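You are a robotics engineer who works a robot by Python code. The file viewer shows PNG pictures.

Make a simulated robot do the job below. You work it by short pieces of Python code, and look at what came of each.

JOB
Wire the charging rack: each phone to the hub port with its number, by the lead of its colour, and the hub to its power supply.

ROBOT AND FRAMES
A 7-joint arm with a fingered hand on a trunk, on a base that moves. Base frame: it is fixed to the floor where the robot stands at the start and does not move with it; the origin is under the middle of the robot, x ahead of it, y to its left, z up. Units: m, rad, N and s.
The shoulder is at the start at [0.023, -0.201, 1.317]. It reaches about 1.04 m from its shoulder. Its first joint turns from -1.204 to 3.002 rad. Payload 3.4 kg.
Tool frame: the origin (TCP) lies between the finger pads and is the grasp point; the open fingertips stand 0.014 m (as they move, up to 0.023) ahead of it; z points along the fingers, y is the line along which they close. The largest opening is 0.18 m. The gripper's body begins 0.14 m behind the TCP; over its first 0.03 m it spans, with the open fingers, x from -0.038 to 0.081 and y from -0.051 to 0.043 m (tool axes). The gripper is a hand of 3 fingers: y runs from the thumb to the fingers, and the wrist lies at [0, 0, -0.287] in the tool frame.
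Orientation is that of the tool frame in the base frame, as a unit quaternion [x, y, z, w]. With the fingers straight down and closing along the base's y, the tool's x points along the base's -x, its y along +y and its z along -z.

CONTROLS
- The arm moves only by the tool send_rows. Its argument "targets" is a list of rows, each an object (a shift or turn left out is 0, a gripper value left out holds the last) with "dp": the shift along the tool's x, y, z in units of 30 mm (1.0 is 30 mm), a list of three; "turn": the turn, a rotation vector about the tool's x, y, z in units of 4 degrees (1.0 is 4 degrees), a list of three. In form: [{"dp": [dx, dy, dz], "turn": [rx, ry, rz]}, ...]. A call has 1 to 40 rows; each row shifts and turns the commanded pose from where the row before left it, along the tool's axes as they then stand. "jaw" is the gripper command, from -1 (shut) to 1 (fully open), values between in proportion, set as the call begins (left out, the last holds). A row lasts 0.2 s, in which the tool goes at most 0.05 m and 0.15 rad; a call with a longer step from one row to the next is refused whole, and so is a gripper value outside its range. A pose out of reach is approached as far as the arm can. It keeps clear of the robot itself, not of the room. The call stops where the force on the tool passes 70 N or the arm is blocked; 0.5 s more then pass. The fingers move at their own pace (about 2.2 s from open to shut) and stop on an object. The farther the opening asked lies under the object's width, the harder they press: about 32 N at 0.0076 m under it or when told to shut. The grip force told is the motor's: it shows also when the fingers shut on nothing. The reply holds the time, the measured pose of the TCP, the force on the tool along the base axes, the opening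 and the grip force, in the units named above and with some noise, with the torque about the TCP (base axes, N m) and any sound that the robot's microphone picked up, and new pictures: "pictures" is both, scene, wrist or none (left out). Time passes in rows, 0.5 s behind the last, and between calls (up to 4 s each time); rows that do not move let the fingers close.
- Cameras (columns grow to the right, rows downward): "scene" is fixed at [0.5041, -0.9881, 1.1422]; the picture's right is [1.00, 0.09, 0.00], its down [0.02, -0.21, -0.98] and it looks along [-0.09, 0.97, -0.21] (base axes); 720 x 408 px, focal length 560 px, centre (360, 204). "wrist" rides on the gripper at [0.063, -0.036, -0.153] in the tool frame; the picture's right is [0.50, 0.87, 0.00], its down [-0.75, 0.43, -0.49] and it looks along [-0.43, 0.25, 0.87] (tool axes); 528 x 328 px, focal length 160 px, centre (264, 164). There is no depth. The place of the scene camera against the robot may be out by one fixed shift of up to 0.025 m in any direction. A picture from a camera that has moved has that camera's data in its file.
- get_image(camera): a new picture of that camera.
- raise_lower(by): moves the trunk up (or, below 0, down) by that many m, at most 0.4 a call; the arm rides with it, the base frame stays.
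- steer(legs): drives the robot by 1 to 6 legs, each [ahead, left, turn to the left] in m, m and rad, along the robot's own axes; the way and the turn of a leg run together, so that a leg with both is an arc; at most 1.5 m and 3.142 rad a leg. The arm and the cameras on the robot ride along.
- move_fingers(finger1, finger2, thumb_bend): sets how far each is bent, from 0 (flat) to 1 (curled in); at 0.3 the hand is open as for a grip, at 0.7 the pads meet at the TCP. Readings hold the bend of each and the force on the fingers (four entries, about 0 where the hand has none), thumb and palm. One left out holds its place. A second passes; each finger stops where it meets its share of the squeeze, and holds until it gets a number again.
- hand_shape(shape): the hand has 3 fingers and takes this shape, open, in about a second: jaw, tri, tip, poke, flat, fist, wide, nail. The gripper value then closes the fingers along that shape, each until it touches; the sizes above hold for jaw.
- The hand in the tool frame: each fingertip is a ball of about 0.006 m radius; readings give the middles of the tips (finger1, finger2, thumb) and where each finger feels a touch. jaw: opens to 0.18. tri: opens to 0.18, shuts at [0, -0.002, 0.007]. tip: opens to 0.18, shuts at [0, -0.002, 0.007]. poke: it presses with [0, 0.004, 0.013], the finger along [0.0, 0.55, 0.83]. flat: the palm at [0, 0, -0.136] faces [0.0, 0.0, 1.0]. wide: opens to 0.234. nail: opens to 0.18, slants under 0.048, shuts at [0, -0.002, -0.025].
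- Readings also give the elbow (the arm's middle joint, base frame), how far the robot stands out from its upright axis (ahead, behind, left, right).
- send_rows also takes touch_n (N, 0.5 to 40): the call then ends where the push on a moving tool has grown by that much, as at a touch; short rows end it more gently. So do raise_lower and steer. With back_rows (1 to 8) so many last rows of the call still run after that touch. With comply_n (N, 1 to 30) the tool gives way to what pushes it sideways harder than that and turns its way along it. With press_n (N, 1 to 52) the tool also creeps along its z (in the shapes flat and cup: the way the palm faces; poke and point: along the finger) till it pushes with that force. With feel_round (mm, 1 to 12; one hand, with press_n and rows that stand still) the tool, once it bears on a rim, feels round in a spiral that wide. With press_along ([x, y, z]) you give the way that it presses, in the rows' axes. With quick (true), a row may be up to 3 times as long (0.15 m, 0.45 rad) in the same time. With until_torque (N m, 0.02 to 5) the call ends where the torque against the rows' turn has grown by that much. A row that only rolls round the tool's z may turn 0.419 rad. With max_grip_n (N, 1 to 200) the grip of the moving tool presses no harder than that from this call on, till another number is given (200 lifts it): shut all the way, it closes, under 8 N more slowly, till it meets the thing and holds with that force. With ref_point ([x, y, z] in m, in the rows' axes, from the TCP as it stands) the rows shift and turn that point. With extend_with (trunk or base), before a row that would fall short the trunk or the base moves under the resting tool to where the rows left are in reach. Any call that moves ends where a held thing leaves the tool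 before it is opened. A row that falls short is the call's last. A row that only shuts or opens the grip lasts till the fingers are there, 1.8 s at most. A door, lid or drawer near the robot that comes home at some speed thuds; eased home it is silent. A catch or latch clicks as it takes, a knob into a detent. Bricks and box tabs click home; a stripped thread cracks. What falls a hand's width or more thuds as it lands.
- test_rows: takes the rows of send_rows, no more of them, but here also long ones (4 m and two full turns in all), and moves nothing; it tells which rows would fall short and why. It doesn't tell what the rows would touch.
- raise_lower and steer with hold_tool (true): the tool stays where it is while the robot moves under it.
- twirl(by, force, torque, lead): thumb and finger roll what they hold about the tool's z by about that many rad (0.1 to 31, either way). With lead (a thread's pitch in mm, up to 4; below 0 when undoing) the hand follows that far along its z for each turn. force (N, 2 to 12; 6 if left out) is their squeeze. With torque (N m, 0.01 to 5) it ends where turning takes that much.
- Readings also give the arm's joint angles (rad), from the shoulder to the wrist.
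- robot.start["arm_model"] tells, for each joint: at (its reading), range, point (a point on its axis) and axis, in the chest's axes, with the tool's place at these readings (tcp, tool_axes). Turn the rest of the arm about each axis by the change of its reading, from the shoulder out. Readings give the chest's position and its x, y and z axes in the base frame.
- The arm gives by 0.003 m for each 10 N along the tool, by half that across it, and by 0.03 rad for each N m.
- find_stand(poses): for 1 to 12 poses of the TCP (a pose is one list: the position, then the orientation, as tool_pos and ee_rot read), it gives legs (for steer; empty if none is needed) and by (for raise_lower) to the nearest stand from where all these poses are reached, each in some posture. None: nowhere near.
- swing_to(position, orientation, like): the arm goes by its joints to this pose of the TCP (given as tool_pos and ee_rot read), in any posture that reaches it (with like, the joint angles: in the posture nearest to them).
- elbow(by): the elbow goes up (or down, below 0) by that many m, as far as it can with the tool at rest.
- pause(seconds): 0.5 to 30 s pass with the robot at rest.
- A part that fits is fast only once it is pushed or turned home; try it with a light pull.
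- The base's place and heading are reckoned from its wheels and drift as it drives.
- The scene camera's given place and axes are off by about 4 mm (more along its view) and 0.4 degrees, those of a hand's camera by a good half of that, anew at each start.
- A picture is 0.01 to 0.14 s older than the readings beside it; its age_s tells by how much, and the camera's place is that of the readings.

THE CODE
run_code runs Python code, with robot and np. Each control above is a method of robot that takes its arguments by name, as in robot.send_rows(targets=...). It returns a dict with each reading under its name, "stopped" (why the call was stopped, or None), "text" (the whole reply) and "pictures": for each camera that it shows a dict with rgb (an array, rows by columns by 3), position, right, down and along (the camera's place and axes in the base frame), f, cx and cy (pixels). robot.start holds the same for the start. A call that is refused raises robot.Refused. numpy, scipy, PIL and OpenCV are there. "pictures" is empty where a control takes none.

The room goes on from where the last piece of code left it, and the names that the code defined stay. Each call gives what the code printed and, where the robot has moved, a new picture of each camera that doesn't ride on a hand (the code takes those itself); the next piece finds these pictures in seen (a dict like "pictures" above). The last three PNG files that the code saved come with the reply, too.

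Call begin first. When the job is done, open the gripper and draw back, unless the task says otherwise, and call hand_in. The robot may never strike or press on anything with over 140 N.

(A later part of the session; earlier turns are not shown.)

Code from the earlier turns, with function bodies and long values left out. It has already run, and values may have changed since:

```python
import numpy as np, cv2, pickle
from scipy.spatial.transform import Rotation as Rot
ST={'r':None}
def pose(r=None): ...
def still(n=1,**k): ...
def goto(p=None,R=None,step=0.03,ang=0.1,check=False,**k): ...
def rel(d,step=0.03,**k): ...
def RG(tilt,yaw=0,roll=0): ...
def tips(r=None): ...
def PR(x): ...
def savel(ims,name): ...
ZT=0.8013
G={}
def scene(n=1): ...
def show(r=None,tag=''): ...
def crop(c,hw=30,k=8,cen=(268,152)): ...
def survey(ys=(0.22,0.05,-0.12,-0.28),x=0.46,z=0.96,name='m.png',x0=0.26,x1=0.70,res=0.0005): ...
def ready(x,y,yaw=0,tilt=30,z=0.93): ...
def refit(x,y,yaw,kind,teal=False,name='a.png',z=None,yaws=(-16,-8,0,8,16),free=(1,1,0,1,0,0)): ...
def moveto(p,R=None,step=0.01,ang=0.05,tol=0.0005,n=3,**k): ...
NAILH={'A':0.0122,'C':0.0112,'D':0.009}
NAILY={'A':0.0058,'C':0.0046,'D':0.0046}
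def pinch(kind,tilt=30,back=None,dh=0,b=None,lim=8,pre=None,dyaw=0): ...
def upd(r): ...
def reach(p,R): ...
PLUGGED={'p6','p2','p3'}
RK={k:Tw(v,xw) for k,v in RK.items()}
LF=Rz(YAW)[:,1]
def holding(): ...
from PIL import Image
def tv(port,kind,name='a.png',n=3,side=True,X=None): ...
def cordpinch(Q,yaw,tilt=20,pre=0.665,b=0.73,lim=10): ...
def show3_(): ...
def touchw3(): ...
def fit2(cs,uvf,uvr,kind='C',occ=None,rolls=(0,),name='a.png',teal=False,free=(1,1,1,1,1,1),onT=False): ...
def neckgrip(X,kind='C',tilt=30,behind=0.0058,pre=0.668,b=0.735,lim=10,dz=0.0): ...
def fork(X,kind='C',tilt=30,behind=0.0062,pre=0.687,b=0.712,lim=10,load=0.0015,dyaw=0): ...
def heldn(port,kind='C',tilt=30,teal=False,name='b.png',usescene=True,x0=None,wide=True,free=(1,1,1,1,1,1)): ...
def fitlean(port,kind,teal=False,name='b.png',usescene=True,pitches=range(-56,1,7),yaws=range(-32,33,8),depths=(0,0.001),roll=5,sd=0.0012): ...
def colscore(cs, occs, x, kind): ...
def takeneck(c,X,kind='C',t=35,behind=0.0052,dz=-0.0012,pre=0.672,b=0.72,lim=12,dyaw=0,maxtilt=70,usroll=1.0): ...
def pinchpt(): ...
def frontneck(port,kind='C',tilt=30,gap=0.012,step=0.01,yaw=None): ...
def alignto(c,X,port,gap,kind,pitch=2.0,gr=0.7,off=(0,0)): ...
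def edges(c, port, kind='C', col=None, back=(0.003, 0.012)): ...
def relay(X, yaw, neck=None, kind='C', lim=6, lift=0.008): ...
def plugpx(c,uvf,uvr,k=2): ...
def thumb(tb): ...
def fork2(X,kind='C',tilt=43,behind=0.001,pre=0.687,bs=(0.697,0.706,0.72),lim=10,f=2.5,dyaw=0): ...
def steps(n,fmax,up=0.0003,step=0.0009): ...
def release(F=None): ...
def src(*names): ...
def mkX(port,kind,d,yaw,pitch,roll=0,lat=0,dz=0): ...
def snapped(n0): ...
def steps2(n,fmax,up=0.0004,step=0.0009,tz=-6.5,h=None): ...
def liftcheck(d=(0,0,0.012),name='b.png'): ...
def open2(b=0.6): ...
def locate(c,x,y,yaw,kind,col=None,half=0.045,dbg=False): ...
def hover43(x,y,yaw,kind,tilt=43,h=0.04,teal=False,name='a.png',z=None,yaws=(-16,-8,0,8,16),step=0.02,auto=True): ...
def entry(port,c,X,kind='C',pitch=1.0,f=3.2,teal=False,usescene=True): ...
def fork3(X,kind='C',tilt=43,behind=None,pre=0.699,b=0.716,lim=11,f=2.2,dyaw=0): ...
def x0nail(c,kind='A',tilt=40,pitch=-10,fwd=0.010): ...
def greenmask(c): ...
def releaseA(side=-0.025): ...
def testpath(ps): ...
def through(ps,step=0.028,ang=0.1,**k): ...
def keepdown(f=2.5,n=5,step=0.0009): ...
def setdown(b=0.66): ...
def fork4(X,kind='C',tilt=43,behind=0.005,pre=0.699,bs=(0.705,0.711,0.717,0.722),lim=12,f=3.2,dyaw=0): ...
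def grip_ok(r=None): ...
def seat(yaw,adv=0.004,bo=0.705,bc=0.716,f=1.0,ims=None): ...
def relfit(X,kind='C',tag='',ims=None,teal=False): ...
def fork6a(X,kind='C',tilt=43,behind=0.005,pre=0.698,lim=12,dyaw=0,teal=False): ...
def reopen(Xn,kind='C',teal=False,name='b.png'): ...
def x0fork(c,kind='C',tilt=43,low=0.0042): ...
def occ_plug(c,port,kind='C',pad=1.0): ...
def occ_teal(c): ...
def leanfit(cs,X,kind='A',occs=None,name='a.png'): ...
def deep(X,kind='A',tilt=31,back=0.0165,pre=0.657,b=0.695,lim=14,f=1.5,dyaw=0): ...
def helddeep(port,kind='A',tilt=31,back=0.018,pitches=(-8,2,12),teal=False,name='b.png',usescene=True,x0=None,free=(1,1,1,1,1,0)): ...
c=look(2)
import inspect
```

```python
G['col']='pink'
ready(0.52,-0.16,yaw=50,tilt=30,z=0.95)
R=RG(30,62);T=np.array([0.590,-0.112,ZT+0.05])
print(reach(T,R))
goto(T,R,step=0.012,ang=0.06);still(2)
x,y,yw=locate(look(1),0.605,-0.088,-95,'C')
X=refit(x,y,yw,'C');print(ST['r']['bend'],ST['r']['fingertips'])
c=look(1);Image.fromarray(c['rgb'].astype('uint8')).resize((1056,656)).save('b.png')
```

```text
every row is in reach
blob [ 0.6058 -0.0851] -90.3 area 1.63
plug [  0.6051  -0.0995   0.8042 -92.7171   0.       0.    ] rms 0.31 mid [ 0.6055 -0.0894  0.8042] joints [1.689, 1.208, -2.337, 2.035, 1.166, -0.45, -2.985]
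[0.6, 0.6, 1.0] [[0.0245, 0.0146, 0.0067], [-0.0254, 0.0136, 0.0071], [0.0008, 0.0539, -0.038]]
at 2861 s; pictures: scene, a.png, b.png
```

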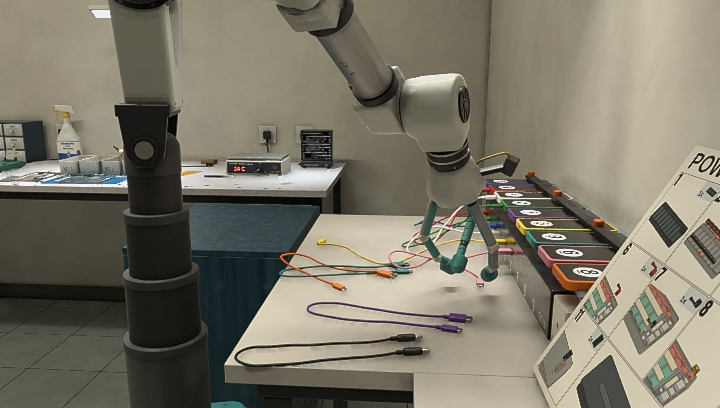

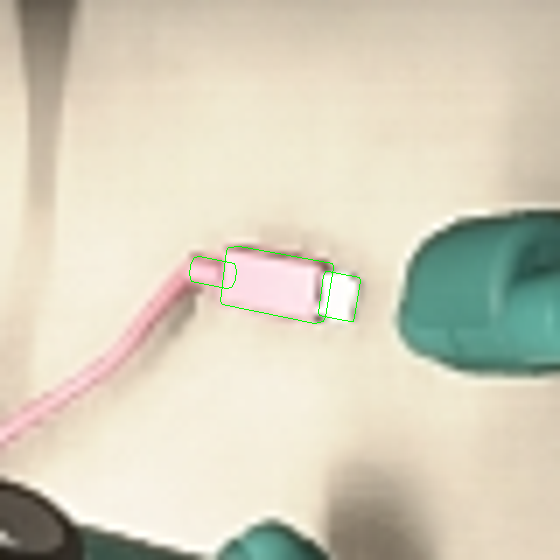

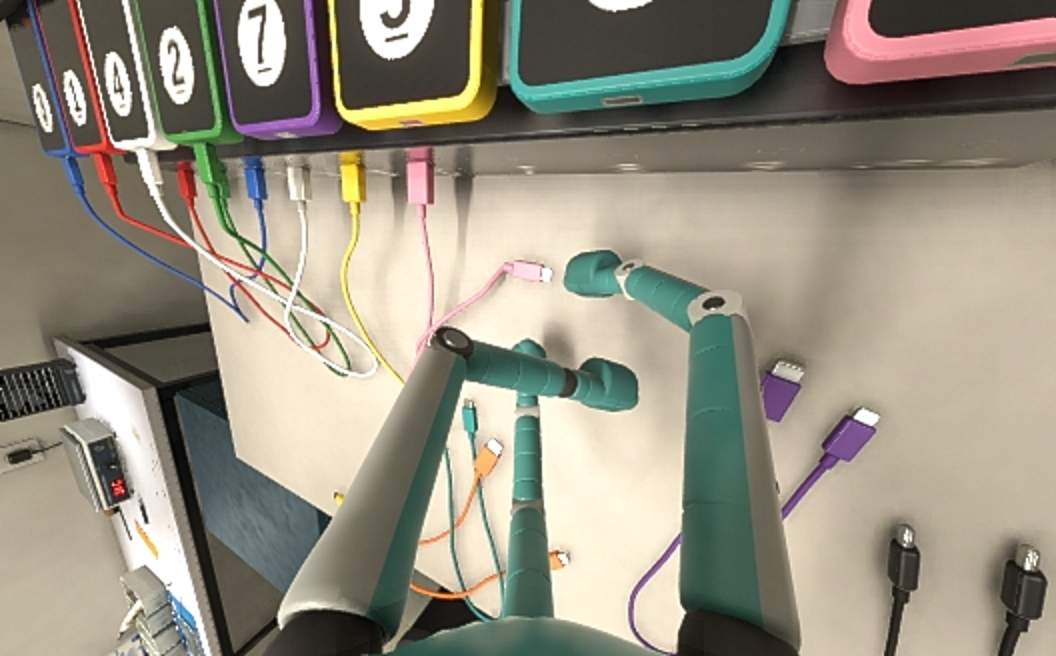

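```python
for yw in (75,85):
    print(yw,reach([0.605,-0.09,ZT+0.012],RG(30,yw)))
for fy in (-90,-100,-110):
    print(fy,testpath([([0.605,-0.09,ZT+0.012],RG(30,78)),([0.58,-0.09,ZT+0.09],RG(30,70)),([0.47,-0.07,ZT+0.10],RG(30,10)),([0.38,0.02,ZT+0.10],RG(30,-50)),([0.37,0.16,ZT+0.07],RG(30,-85)),([0.385,0.25,ZT+0.012],RG(30,fy))]))
print([ (j['range']) for j in robot.start['arm_model']['joints']] if 'joints' in robot.start['arm_model'] else robot.start['arm_model'])
```

```text
75 would fall short: row 5, 8, 11 (row 5: joint 3, 7 at its end (1 is at the shoulder); short by 0.003 m and 0.035 rad; another posture of the arm reaches the last pose; with extend_with the robot looks for a place from which the rows are in reach)
85 would fall short: row 3, 5, 7, 9, 11 (row 3: joint 3, 7 at its end (1 is at the shoulder); short by 0.004 m and 0.052 rad; another posture of the arm reaches the last pose; with extend_with the robot looks for a place from which the rows are in reach)
-90 (18, 'would fall short: row 1, 2, 3, 8, 9, 10, 11, 12, 13, 14 (row 1: joint 3, 7 at its end (1 is at the shoulder); short by 0.01 m and 0.087 rad; another posture of the arm reaches the last pose; with extend_with the robot looks for a place from which the rows are in reach)\nfingertips at the last pose, as now bent (base frame): [[0.3')
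-100 (18, 'would fall short: row 1, 2, 3, 8, 9, 10, 11, 12, 13, 14 (row 1: joint 3, 7 at its end (1 is at the shoulder); short by 0.01 m and 0.087 rad; another posture of the arm reaches the last pose; with extend_with the robot looks for a place from which the rows are in reach)\nfingertips at the last pose, as now bent (base frame): [[0.3')
-110 (18, 'would fall short: row 1, 2, 3, 8, 9, 10, 11, 12, 13, 14 (row 1: joint 3, 7 at its end (1 is at the shoulder); short by 0.01 m and 0.087 rad; another posture of the arm reaches the last pose; with extend_with the robot looks for a place from which the rows are in reach)\nfingertips at the last pose, as now bent (base frame): [[0.3')
{'at': [1.1966, 1.70344, -1.01875, 2.14606, 1.70065, -1.69053, -1.10828], 'range': [[-1.15192, 2.96706], [-0.40143, 2.56563], [-2.56563, 2.56563], [0.03491, 2.51327], [-2.86234, 2.86234], [-2.00713, 2.00713], [-3.00197, 3.00197]], 'point': [[0.0184, -0.1178, 0.0013], [0.0184, -0.1927, 0.0018], [0.0042, -0.3071, 0.0081], [0.0024, -0.5776, 0.0285], [0.1169, -0.5556, 0.0471], [0.3608, -0.5074, 0.0778], [0.3614, -0.5081, 0.0228]], 'axis': [[-0.0001, -1.0, 0.0063], [-0.3645, -0.0058, -0.9312], [-0.1232, -0.9909, 0.0544], [-0.1737, 0.0755, 0.9819], [0.8868, 0.4455, 0.1227], [0.4471, -0.8944, 0.0159], [0.01, -0.0128, -0.9999]], 'slides': [False, False, False, False, False, False, False], 'tcp': [0.3637, -0.511, -0.2094], 'tool_axes': [[-0.9999, -0.0011, -0.01], [-0.001, 0.9999, -0.0128], [0.01, -0.0128, -0.9999]]}
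at 2861 s; pictures: scene
```

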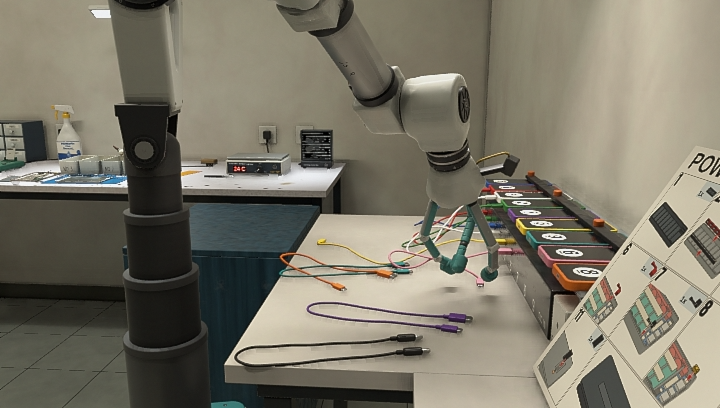

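```python
print(ST['r']['elbow'],ST['r']['joint angles'])
rel([-0.02,-0.01,0.03],step=0.012)
r=upd(robot.elbow(by=-0.08));print(r['elbow'],r['joint angles'])
for yw in (75,85):
    print(yw,reach([0.605,-0.09,ZT+0.012],RG(30,yw))[:200])
```

```text
[0.3112, -0.4592, 1.3057] [1.689, 1.208, -2.337, 2.035, 1.166, -0.45, -2.985]
   >> out of reach, approached as far as the arm can: row 1
[0.2876, -0.4773, 1.3224] [1.792, 1.276, -2.407, 2.119, 1.162, -0.489, -2.991]
75 would fall short: row 4, 7, 10 (row 4: joint 3, 7 at its end (1 is at the shoulder); short by 0.006 m and 0.035 rad; another posture of the arm reaches the last pose; with extend_with the robot looks 
85 would fall short: row 2, 4, 6, 8, 10, 12 (row 2: joint 3, 7 at its end (1 is at the shoulder); short by 0.006 m and 0.035 rad; another posture of the arm reaches the last pose; with extend_with the ro
at 2863 s; pictures: scene
```

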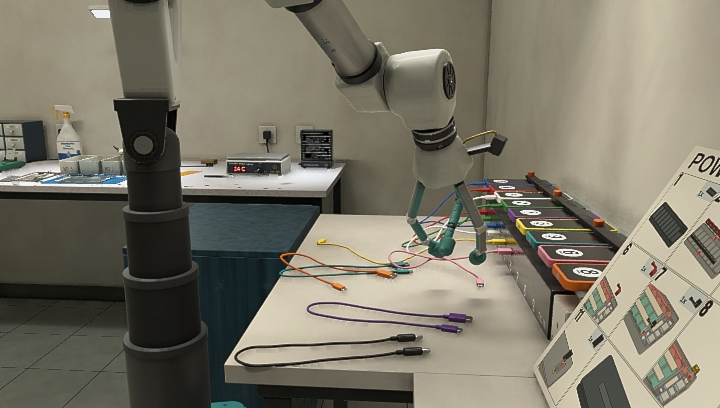

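```python
AM=robot.start['arm_model'];print([k for k in ST['r'].keys()])
print({k:ST['r'][k] for k in ST['r'] if 'chest' in k})
```

```text
['stopped', 'text', 't', 'tool_pos', 'ee_rot', 'force', 'moment', 'grip_width', 'grasp_force', 'shape', 'bend', 'finger forces', 'fingertips', 'joint angles', 'elbow', 'out of reach, approached as far as the arm can', 'trunk travel left (down, up)', 'robot x, y, heading', 'stands out', 'chest position', 'chest axes', 'pictures']
{'chest position': [0.0034, 0.0228, 1.3201], 'chest axes': [[0.9685, 0.2488, -0.0104], [-0.2488, 0.9685, 0.0056], [0.0114, -0.0029, 0.9999]]}
at 2863 s; pictures: none, as the robot has not moved
```

```python
from scipy.optimize import least_squares as _lsq
def fkq(q,r=None):
    r=r or ST['r'];C=np.array(r['chest axes']).T;o=np.array(r['chest position'])
    R=np.eye(3);t=np.zeros(3);pts=[]
    for i in range(7):
        a=np.array(AM['axis'][i]);a/=np.linalg.norm(a);P=np.array(AM['point'][i]);pts.append(o+C@(R@P+t))
        Ri=Rot.from_rotvec(a*(q[i]-AM['at'][i])).as_matrix();t=R@(P-Ri@P)+t;R=R@Ri
    return o+C@(R@np.array(AM['tcp'])+t),C@R@np.array(AM['tool_axes']).T,np.array(pts)
p,R,pts=fkq(ST['r']['joint angles']);print(p,pose()[0],np.degrees(Rot.from_matrix(R.T@pose()[1]).magnitude()),pts[3],ST['r']['elbow'],ST['r']['robot x, y, heading'],ST['r']['trunk travel left (down, up)'])
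LO,HI=np.array(AM['range']).T
def iks(p,R,j3s=(-2.4,-2.0,-1.6,-1.2,-0.8,-0.4,0,0.4),seeds=4,q0=None):
    rng=np.random.default_rng(0);out=[]
    for j3 in j3s:
        sol=[]
        for s in range(seeds):
            q=np.array(q0 if q0 is not None else ST['r']['joint angles']) if s==0 else rng.uniform(LO,HI)
            def res(z):
                qq=np.insert(z,2,j3);a,B,_=fkq(qq);return np.r_[(a-p)*5,Rot.from_matrix(B.T@R).as_rotvec()]
            lo=np.delete(LO,2).copy();hi=np.delete(HI,2).copy();lo[-1]=-4.5;hi[-1]=4.5
            o=_lsq(res,np.clip(np.delete(q,2),lo+0.01,hi-0.01),bounds=(lo,hi),max_nfev=40)
            if o.cost<1e-5:
                qq=np.insert(o.x,2,j3)
                if not any(np.abs(qq-u).max()<0.1 for u in sol): sol.append(qq);print(qq.round(2),'elbow',fkq(qq)[2][3].round(2))
        out+=sol
    return out
for P,yw in (([0.605,-0.09,ZT+0.012],85),([0.605,-0.09,ZT+0.012],0),([0.385,0.25,ZT+0.012],-95)):
    print(P,yw);iks(np.array(P),RG(30,yw),seeds=3)
```

```text
[ 0.5672 -0.1175  0.8831] [ 0.5693 -0.122   0.8798] 0.46626017270142944 [ 0.2894 -0.4764  1.3254] [0.2876, -0.4773, 1.3224] [-0.0047, 0.0305, 0.253] [-0.423, 0.119]
[0.605, -0.09, 0.8133] 85
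[ 1.7   0.92 -2.4   1.67  2.2  -0.44 -4.16] elbow [ 0.39 -0.38  1.33]
[ 1.55  0.98 -2.4   1.4  -0.55  0.54 -1.59] elbow [ 0.37 -0.4   1.29]
[ 1.43  1.05 -2.    1.7   1.85 -0.61 -3.98] elbow [ 0.35 -0.42  1.27]
[ 1.31  1.05 -2.    1.35 -0.88  0.67 -1.4 ] elbow [ 0.35 -0.42  1.25]
[ 1.43  1.05 -2.    1.7   1.85 -0.61  2.31] elbow [ 0.35 -0.42  1.27]
[ 1.13  1.09 -1.6   1.71  1.68 -0.76 -3.93] elbow [ 0.33 -0.43  1.23]
[ 1.06  1.06 -1.6   1.32 -1.12  0.8  -1.3 ] elbow [ 0.33 -0.42  1.21]
[ 0.83  1.07 -1.2   1.71  1.55 -0.91 -3.92] elbow [ 0.31 -0.43  1.18]
[ 0.81  1.03 -1.2   1.31 -1.33  0.94 -1.24] elbow [ 0.31 -0.42  1.17]
[ 0.55  0.97 -0.8   1.71  1.41 -1.1  -3.94] elbow [ 0.28 -0.42  1.13]
[ 0.35  0.76 -0.4   1.7   1.22 -1.37 -4.01] elbow [ 0.25 -0.38  1.06]
[ 0.41  0.79 -0.4   1.31 -1.79  1.31 -1.23] elbow [ 0.27 -0.38  1.07]
[ 0.3   0.38  0.    1.66  0.88 -1.72 -4.21] elbow [ 0.23 -0.27  0.99]
[ 0.33  0.54  0.    1.33 -2.11  1.56 -1.33] elbow [ 0.25 -0.32  1.02]
[0.605, -0.09, 0.8133] 0
[ 1.53  0.89 -2.4   2.02  0.4  -0.96 -1.12] elbow [ 0.39 -0.37  1.28]
[ 1.71  0.73 -2.4   1.81 -2.37  0.83  1.82] elbow [ 0.42 -0.32  1.34]
[ 1.71  0.73 -2.4   1.81 -2.37  0.83 -4.47] elbow [ 0.42 -0.32  1.34]
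[ 1.22  0.98 -2.    2.02  0.4  -1.08 -1.35] elbow [ 0.36 -0.4   1.22]
[ 0.9   0.99 -1.6   2.02  0.38 -1.18 -1.53] elbow [ 0.32 -0.41  1.17]
[ 1.14  0.98 -1.6   1.82 -2.46  1.09  1.37] elbow [ 0.36 -0.4   1.22]
[ 0.58  0.93 -1.2   2.01  0.34 -1.27 -1.73] elbow [ 0.28 -0.4   1.11]
[ 0.3   0.76 -0.8   1.99  0.25 -1.38 -1.99] elbow [ 0.23 -0.37  1.04]
[ 0.1   0.39 -0.4   1.96  0.06 -1.48 -2.41] elbow [ 0.16 -0.27  0.96]
[ 0.09 -0.12  0.    1.9  -0.23 -1.47 -2.95] elbow [ 0.12 -0.1   0.94]
[0.385, 0.25, 0.8133] -95
[ 1.33 -0.29 -2.    1.17  1.62 -1.66  0.28] elbow [0.37 0.06 1.22]
[ 1.3  -0.32 -2.    0.73 -1.57  1.67 -3.27] elbow [0.36 0.07 1.21]
[ 1.03 -0.23 -1.6   1.15  1.14 -1.96  0.21] elbow [0.34 0.04 1.13]
[ 1.14 -0.28 -1.6   0.75 -2.02  1.84  2.98] elbow [0.35 0.05 1.16]
[ 0.96 -0.28 -1.2   0.8  -2.5   2.01 -3.4 ] elbow [0.33 0.05 1.12]
at 2863 s; pictures: none, as the robot has not moved
```

```python
goto([0.54,-0.12,0.93],RG(30,40),step=0.015,ang=0.08)
goto([0.53,-0.10,0.94],RG(30,-30),step=0.015,ang=0.1)
goto([0.55,-0.07,0.94],RG(30,-90),step=0.015,ang=0.1);thumb(0.0)
print(ST['r']['joint angles'],ST['r']['elbow'],ST['r']['fingertips'])
PATH=[([0.605,-0.09,ZT+0.012],RG(30,-93)),([0.58,-0.09,ZT+0.09],RG(30,-100)),([0.47,-0.08,ZT+0.10],RG(30,-150)),([0.38,0.0,ZT+0.10],RG(30,-205)),([0.36,0.14,ZT+0.07],RG(30,-260)),([0.385,0.25,ZT+0.012],RG(30,-290))]
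print(testpath(PATH))
```

```text
[1.583, 0.585, -1.904, 1.869, 1.463, -1.78, -0.021] [0.442, -0.259, 1.3015] [[0.0245, 0.0146, 0.0067], [-0.0254, 0.0136, 0.0071], [0.0, -0.1384, -0.0146]]
(18, 'every row is in reach\nfingertips at the last pose, as now bent (base frame): [[0.407, 0.232, 0.798], [0.361, 0.25, 0.798], [0.425, 0.355, 0.894]]')
at 2878 s; pictures: scene
```

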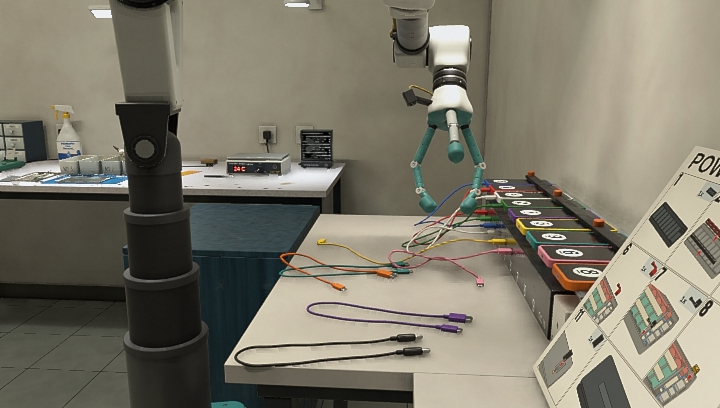

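```python
print(RK['yellow'],RK['p6'],NAILY,NAILH)
open2(0.645)
R=RG(30,-85);T=np.array([0.588,-0.066,ZT+0.04])
goto(T+[0,0,0.04],R,step=0.012,ang=0.06)
goto(T,R,step=0.005,ang=0.06,touch_n=2);still(2)
X=refit(0.6055,-0.0894,-93,'C')
s=scene(1);savel([crop(s,70,6,cen=(480,250))],'b.png')
```

```text
[ 0.6654 -0.0773  0.899 ] [ 0.6646 -0.0272  0.8409] {'A': 0.0058, 'C': 0.0046, 'D': 0.0046} {'A': 0.0122, 'C': 0.0112, 'D': 0.009}
plug [  0.6052  -0.0979   0.8042 -91.523    0.       0.    ] rms 0.29 mid [ 0.6054 -0.0878  0.8042] joints [1.45, 0.501, -1.993, 1.665, 1.297, -1.621, -0.15]
at 2884 s; pictures: scene, a.png, b.png
```

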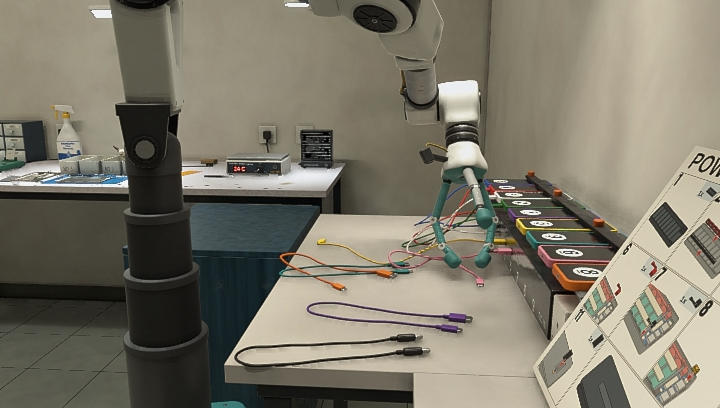

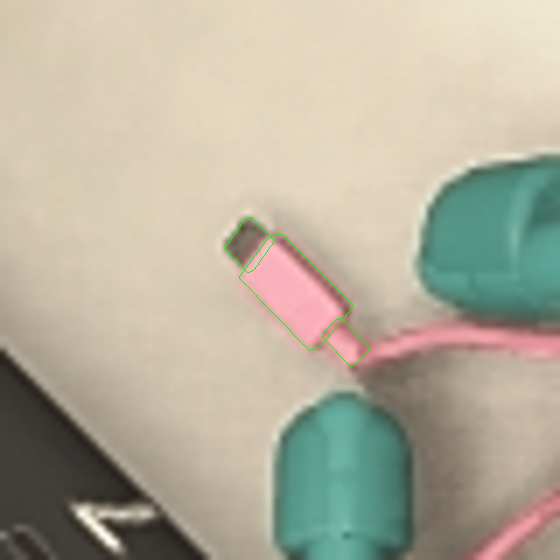

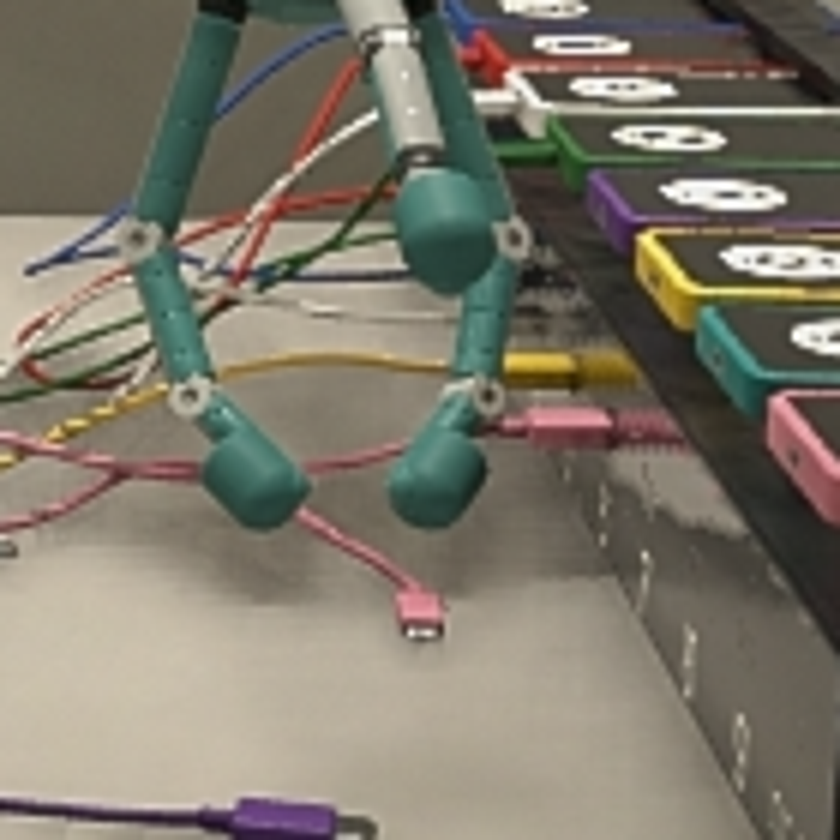

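```python
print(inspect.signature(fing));_fing0=fing
def fing(b,tb=None):
    if tb is None and ST['r']['bend'][2]<0.5: return open2(b)
    return _fing0(b) if tb is None else _fing0(b,tb)
pinch('C',lim=8,back=0.012,dyaw=6,dh=-0.0006);holding()
liftcheck()
```

```text
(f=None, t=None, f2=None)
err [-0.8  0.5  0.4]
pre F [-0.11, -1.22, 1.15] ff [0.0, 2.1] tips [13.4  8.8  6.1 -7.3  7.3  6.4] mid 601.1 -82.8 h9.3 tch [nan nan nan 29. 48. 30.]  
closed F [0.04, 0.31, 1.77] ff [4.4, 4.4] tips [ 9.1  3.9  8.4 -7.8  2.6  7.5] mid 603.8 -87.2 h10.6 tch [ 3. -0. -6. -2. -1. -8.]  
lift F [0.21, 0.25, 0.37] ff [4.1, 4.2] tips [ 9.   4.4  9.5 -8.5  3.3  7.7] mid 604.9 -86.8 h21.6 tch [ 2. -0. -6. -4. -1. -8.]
at 2895 s; pictures: scene, b.png
```

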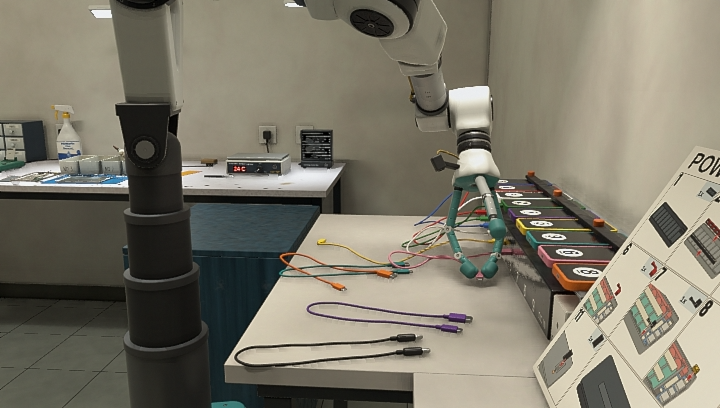

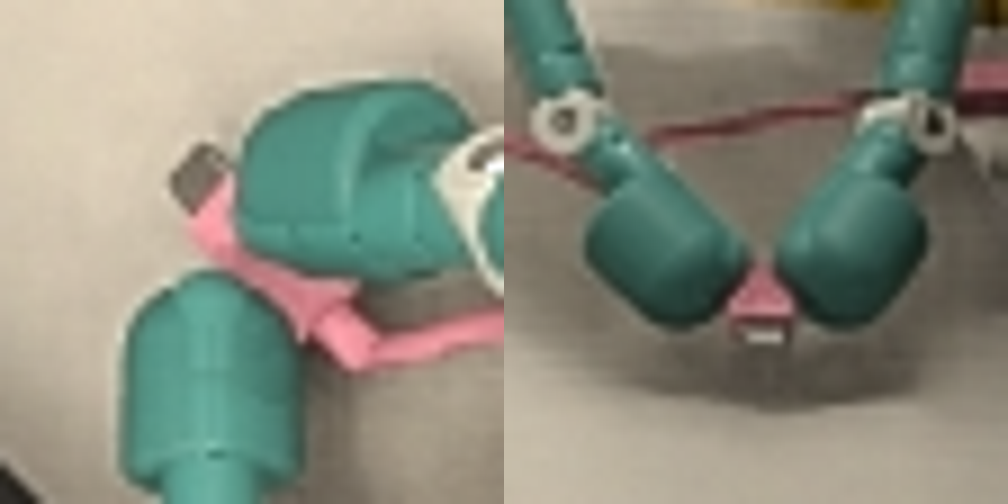

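```python
r=through([([0.58,-0.085,ZT+0.06],RG(30,-92)),([0.52,-0.07,ZT+0.09],RG(30,-125)),([0.44,-0.04,ZT+0.10],RG(30,-170)),([0.385,0.02,ZT+0.09],RG(30,-215))],step=0.022,ang=0.12)
show(wait(),'carry');print(r['stopped'])
c=look(1);Image.fromarray(c['rgb'].astype('uint8')).resize((1056,656)).save('b.png')
```

```text
rows 21
carry F [-0.05, 0.24, -0.23] ff [3.8, 3.8] tips [ 9.   4.4  9.5 -7.2  5.   8.1] mid 384.3 21.7 h80.4 tch [-2. -2. -7.  1.  2. -7.]  
None
at 2900 s; pictures: scene, b.png
```

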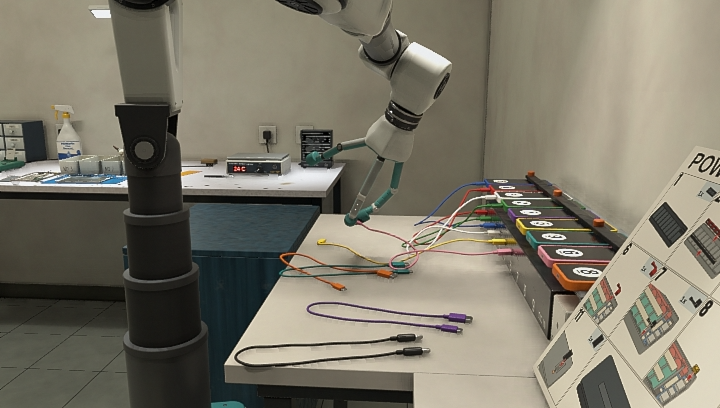

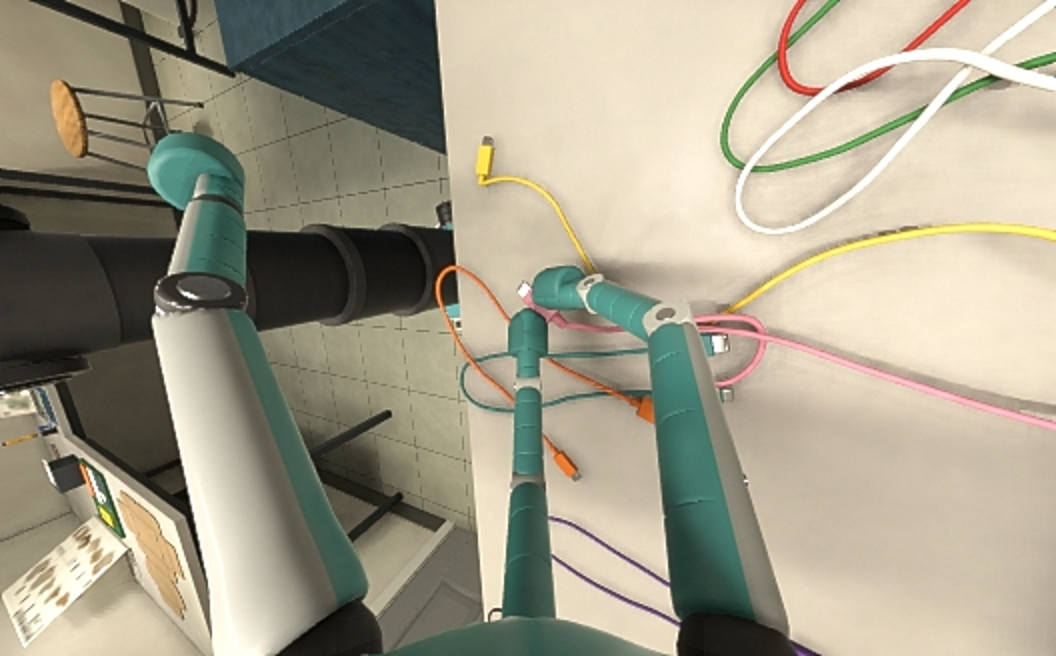

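```python
s0=scene(2)
r=through([([0.37,0.075,ZT+0.105],RG(30,-240))],step=0.012,ang=0.08)
show(wait(),'carry');s1=scene(2);c=look(2)
savel([crop(s0,60,7,cen=(410,250)),crop(s1,60,7,cen=(410,250))],'a.png')
Image.fromarray(c['rgb'].astype('uint8')).resize((1056,656)).save('b.png')
```

```text
rows 6
carry F [-0.33, 0.02, 0.06] ff [3.9, 3.7] tips [ 9.   4.4  9.5 -7.2  5.   8.1] mid 372.2 76.2 h95.3 tch [-2. -1. -5.  1.  1. -7.]
at 2902 s; pictures: scene, a.png, b.png
```

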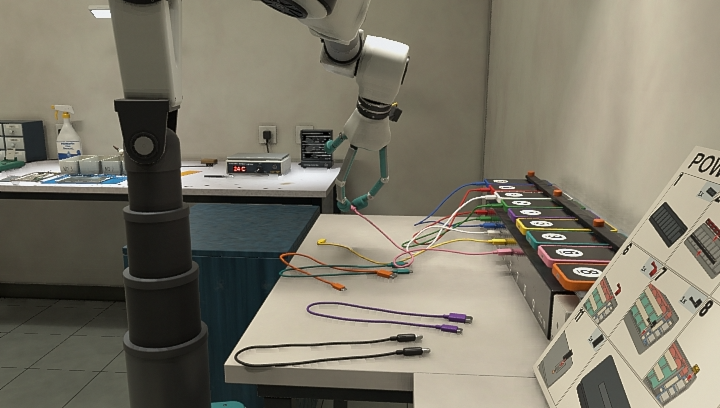

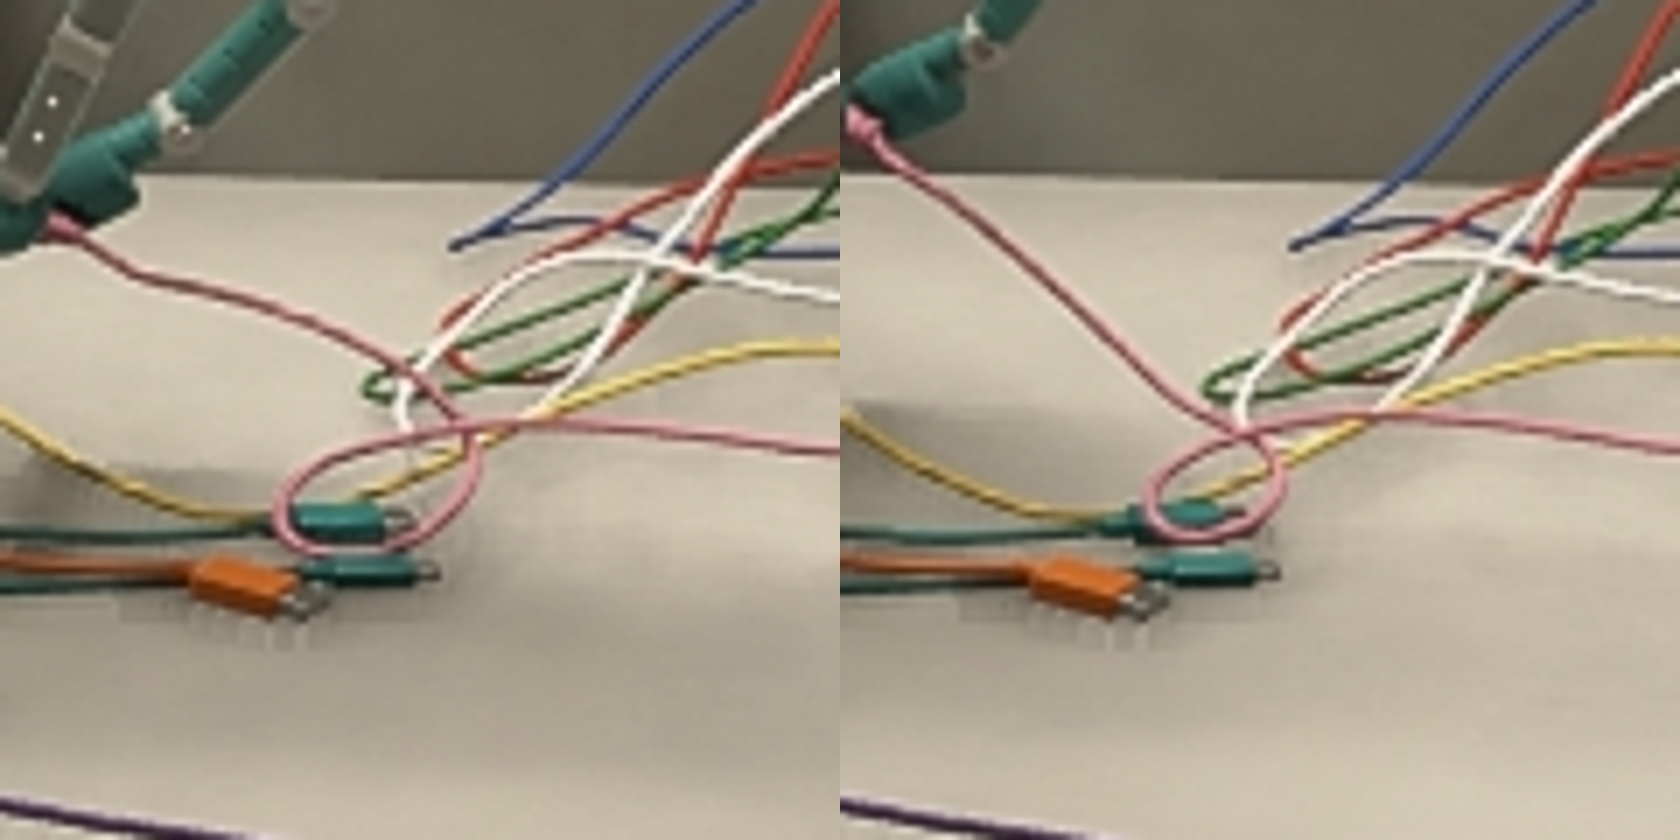

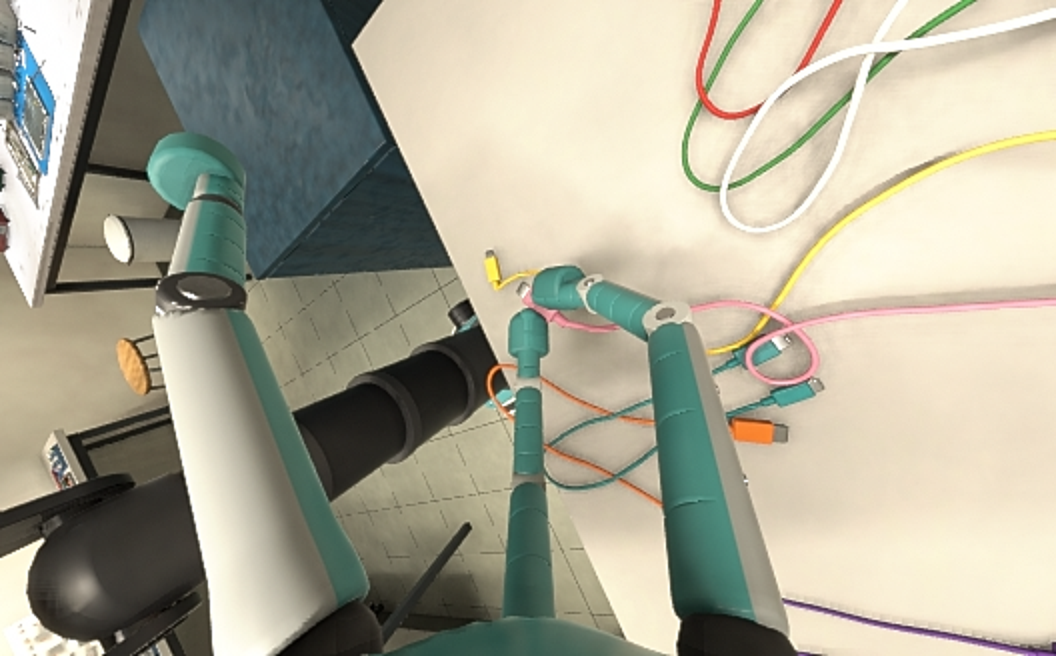

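```python
r=through([([0.385,0.14,ZT+0.095],RG(30,-262)),([0.405,0.195,ZT+0.06],RG(30,-280))],step=0.014,ang=0.08)
show(wait(),'carry');s1=scene(2);c=look(2)
savel([crop(s1,60,7,cen=(410,240))],'a.png')
Image.fromarray(c['rgb'].astype('uint8')).resize((1056,656)).save('b.png');print(ST['r']['joint angles'])
```

```text
rows 10
carry F [-0.26, 0.0, 0.16] ff [3.8, 3.9] tips [ 8.   1.3  9.  -6.9  7.5  9.4] mid 404.9 194.4 h47.7 tch [-3.  1. -6.  2.  1. -6.]  
[0.248, 0.307, -0.784, 2.196, 0.525, -1.593, 3.014]
at 2905 s; pictures: scene, a.png, b.png
```

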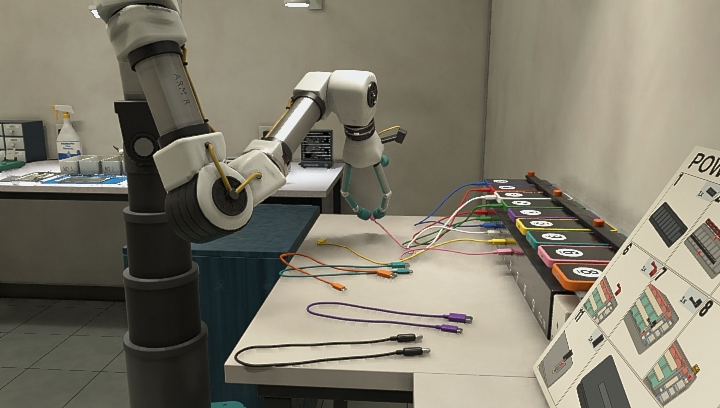

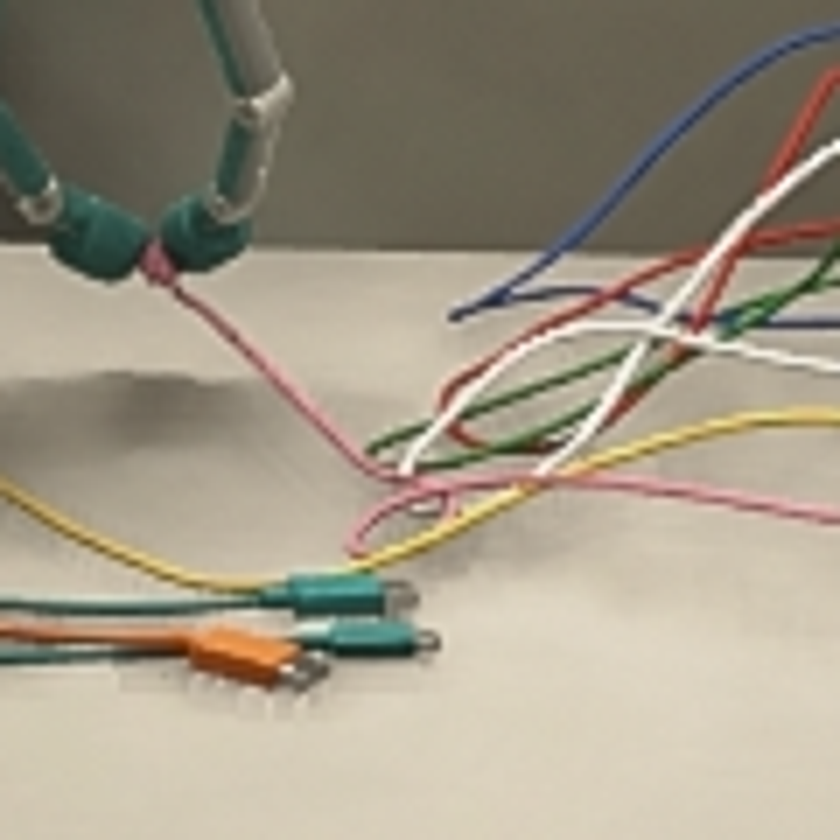

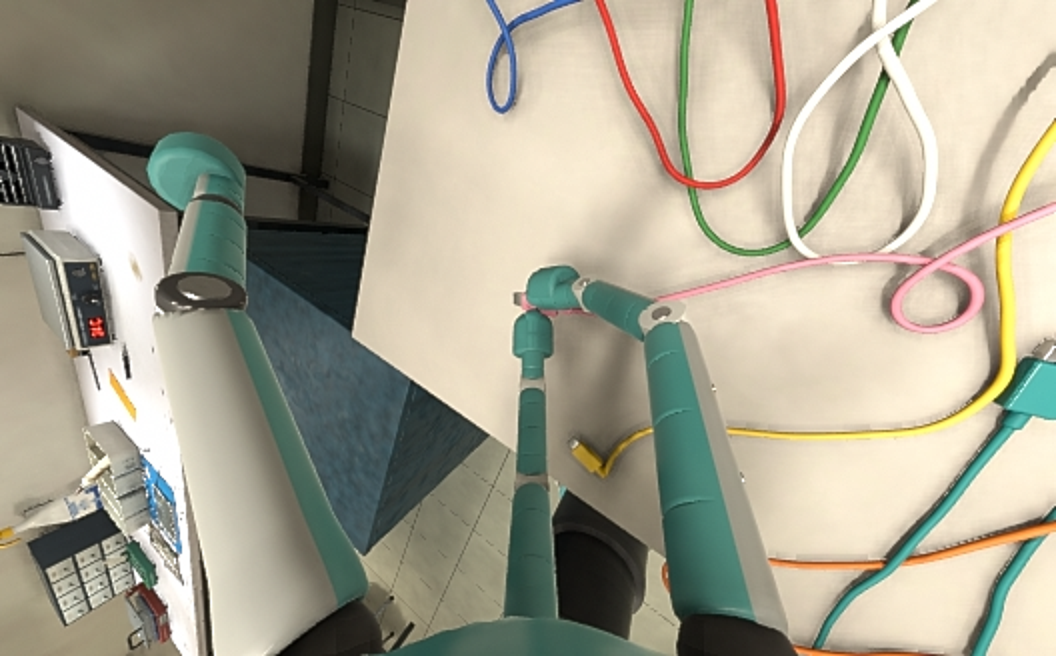

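```python
print(ST['r']['elbow'])
rel([0.012,-0.004,-0.03],step=0.008);print(ST['r']['elbow'],tips()[:2,2].mean()-ZT)
setdown();rel([0,0,0.03],step=0.01);still(1)
c=look(2);Image.fromarray(c['rgb'].astype('uint8')).resize((1056,656)).save('b.png')
p=pose()[0]
print(testpath([([0.42,0.17,0.92],RG(30,-260)),([0.42,0.12,0.96],RG(30,-180)),([0.45,0.08,0.96],RG(30,-90)),([0.48,0.0,0.96],RG(30,-20))]))
```

```text
[0.2003, -0.2211, 0.9585]
[0.1605, -0.1962, 0.9446] 0.01872418308366164
(20, 'every row is in reach\nfingertips at the last pose, as now bent (base frame): [[0.464, -0.021, 0.947], [0.48, 0.025, 0.947], [0.585, -0.04, 1.042]]')
at 2913 s; pictures: scene, b.png
```

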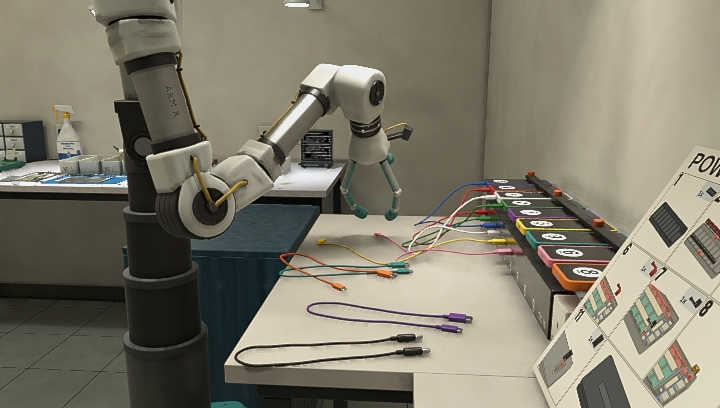

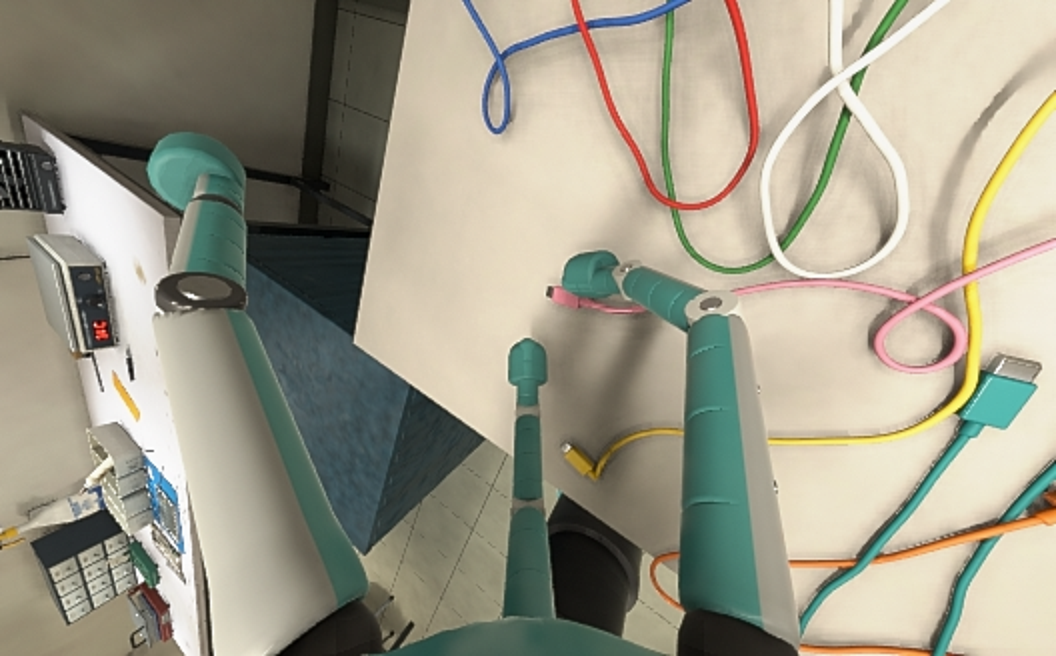

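```python
through([([0.42,0.17,0.93],RG(30,-260)),([0.42,0.12,0.97],RG(30,-180))],step=0.02,ang=0.12)
r=upd(robot.elbow(by=0.15));print(r['elbow'],r['joint angles'])
through([([0.45,0.08,0.96],RG(30,-90)),([0.47,0.0,0.94],RG(30,-25))],step=0.02,ang=0.12)
print(ST['r']['elbow'],ST['r']['joint angles'])
thumb(1.0);G['col']='orange'
print(reach([0.43,-0.065,ZT+0.045],RG(30,-25))[:150])
X=hover43(0.448,-0.068,-25,'A',tilt=30)
c=look(1);Image.fromarray(c['rgb'].astype('uint8')).resize((1056,656)).save('b.png')
```

```text
rows 16
[0.4503, -0.208, 1.3471] [1.658, 0.456, -1.869, 1.735, 2.136, -1.361, 1.384]
rows 24
[0.4425, -0.2505, 1.3508] [1.686, 0.552, -2.243, 2.414, 0.894, -1.571, -0.463]
every row is in reach
blob [ 0.4458 -0.0661] -24.2 area 1.32
plug [  0.4569  -0.0706   0.8048 -24.3402   0.       0.    ] rms 0.35 mid [ 0.4466 -0.0659  0.8048] joints [1.316, 0.747, -2.251, 2.447, 0.483, -1.695, -0.506]
at 2935 s; pictures: scene, a.png, b.png
```

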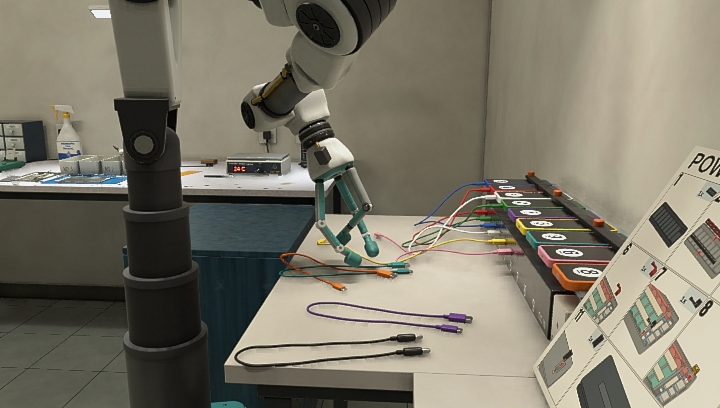

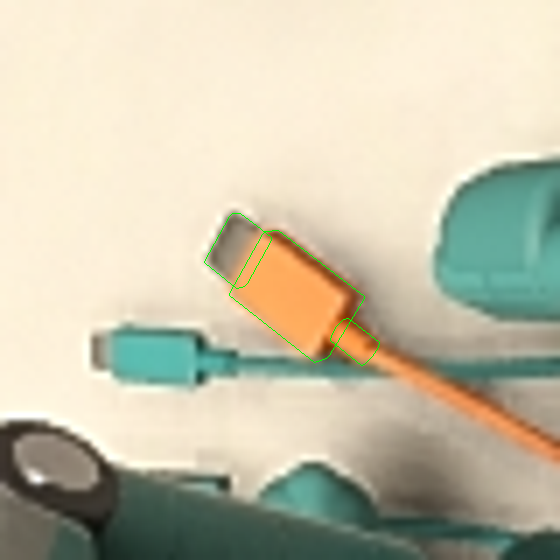

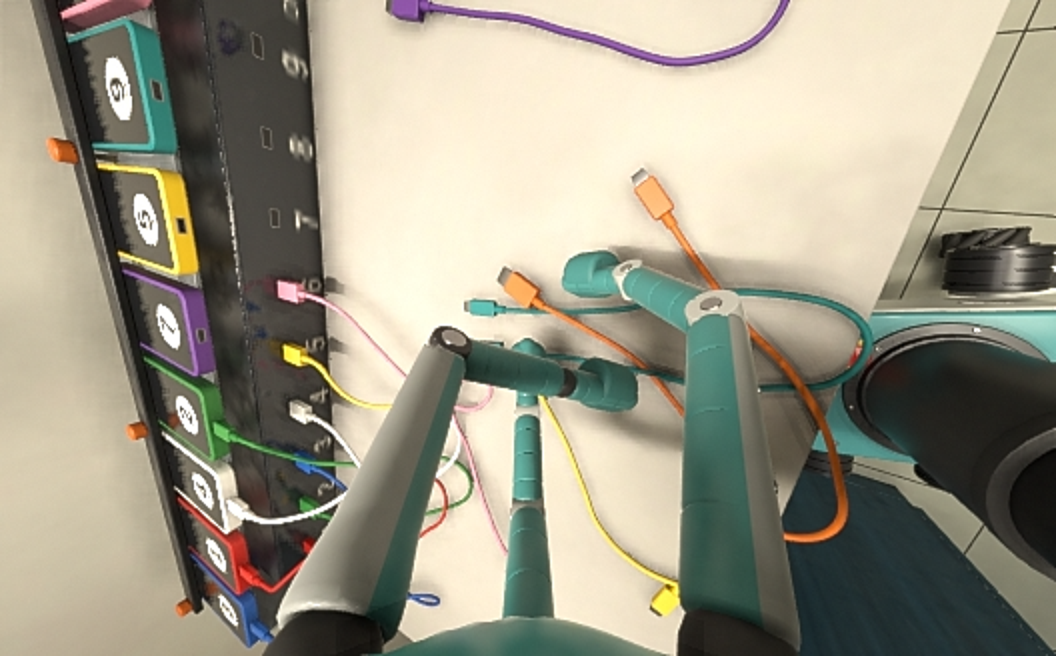

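```python
R=RG(25,X[3]);pin=np.array([0,0.004,0.007]);mid=X[:3]-PR(X)[:,0]*0.009;mid[2]=ZT+0.024
goto(mid-R@pin,R,step=0.008,ang=0.05);open2(0.675);still(1)
moveto(mid-R@pin,R,step=0.004,tol=0.0007,n=2)
rel([0,0,-0.014],step=0.001,touch_n=1.0);show(wait(),'touch')
c0=look(1);savel([crop(c0,36,7)],'a.png')
```

```text
touch F [-0.24, -0.12, 1.46] ff [0.8, 0.4] tips [ 11.    7.2   5.8 -12.3   5.9   7.9] mid 447.9 -64.9 h12.8 tch [ 1.  3. -5. -2. -3. -4.]
at 2942 s; pictures: scene, a.png
```

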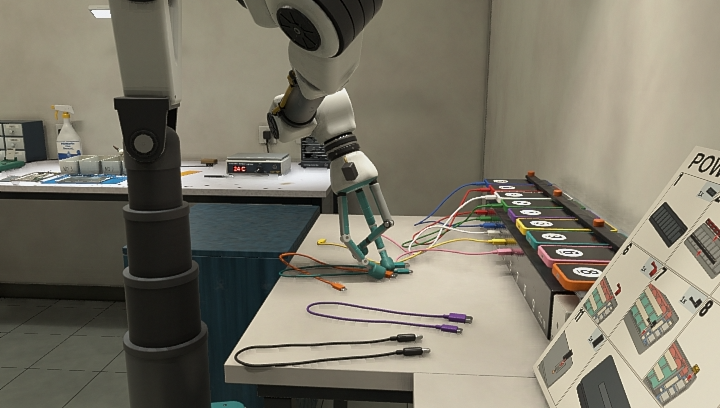

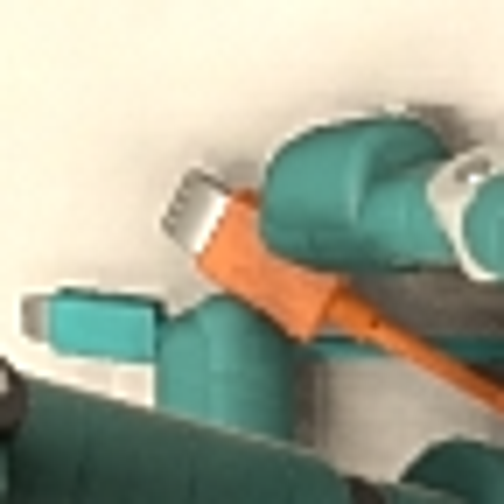

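```python
rel([0.010,-0.028,0.0005],step=0.004);show(wait(),'slid')
open2(0.65);rel([0,0,0.015],step=0.005);open2()
X=hover43(0.456,-0.094,-30,'A',tilt=30)
s=scene(2);savel([crop(s,45,9,cen=(385,275))],'b.png')
```

```text
!! stopped in row 4: the held thing left the tool; the commanded pose is now the measured one
slid F [-0.06, 0.02, -0.07] ff [0.1, 0.1] tips [ 12.1   6.1   7.6 -12.    7.7   7.3] mid 448.6 -73.1 h12.3 tch [nan nan nan nan nan nan]  
blob [ 0.4467 -0.071 ] -29.2 area 1.33
plug [  0.4582  -0.0759   0.8048 -25.2469   0.       0.    ] rms 0.41 mid [ 0.448  -0.0711  0.8048] joints [1.239, 0.813, -2.157, 2.424, 0.487, -1.724, -0.524]
at 2949 s; pictures: scene, a.png, b.png
```

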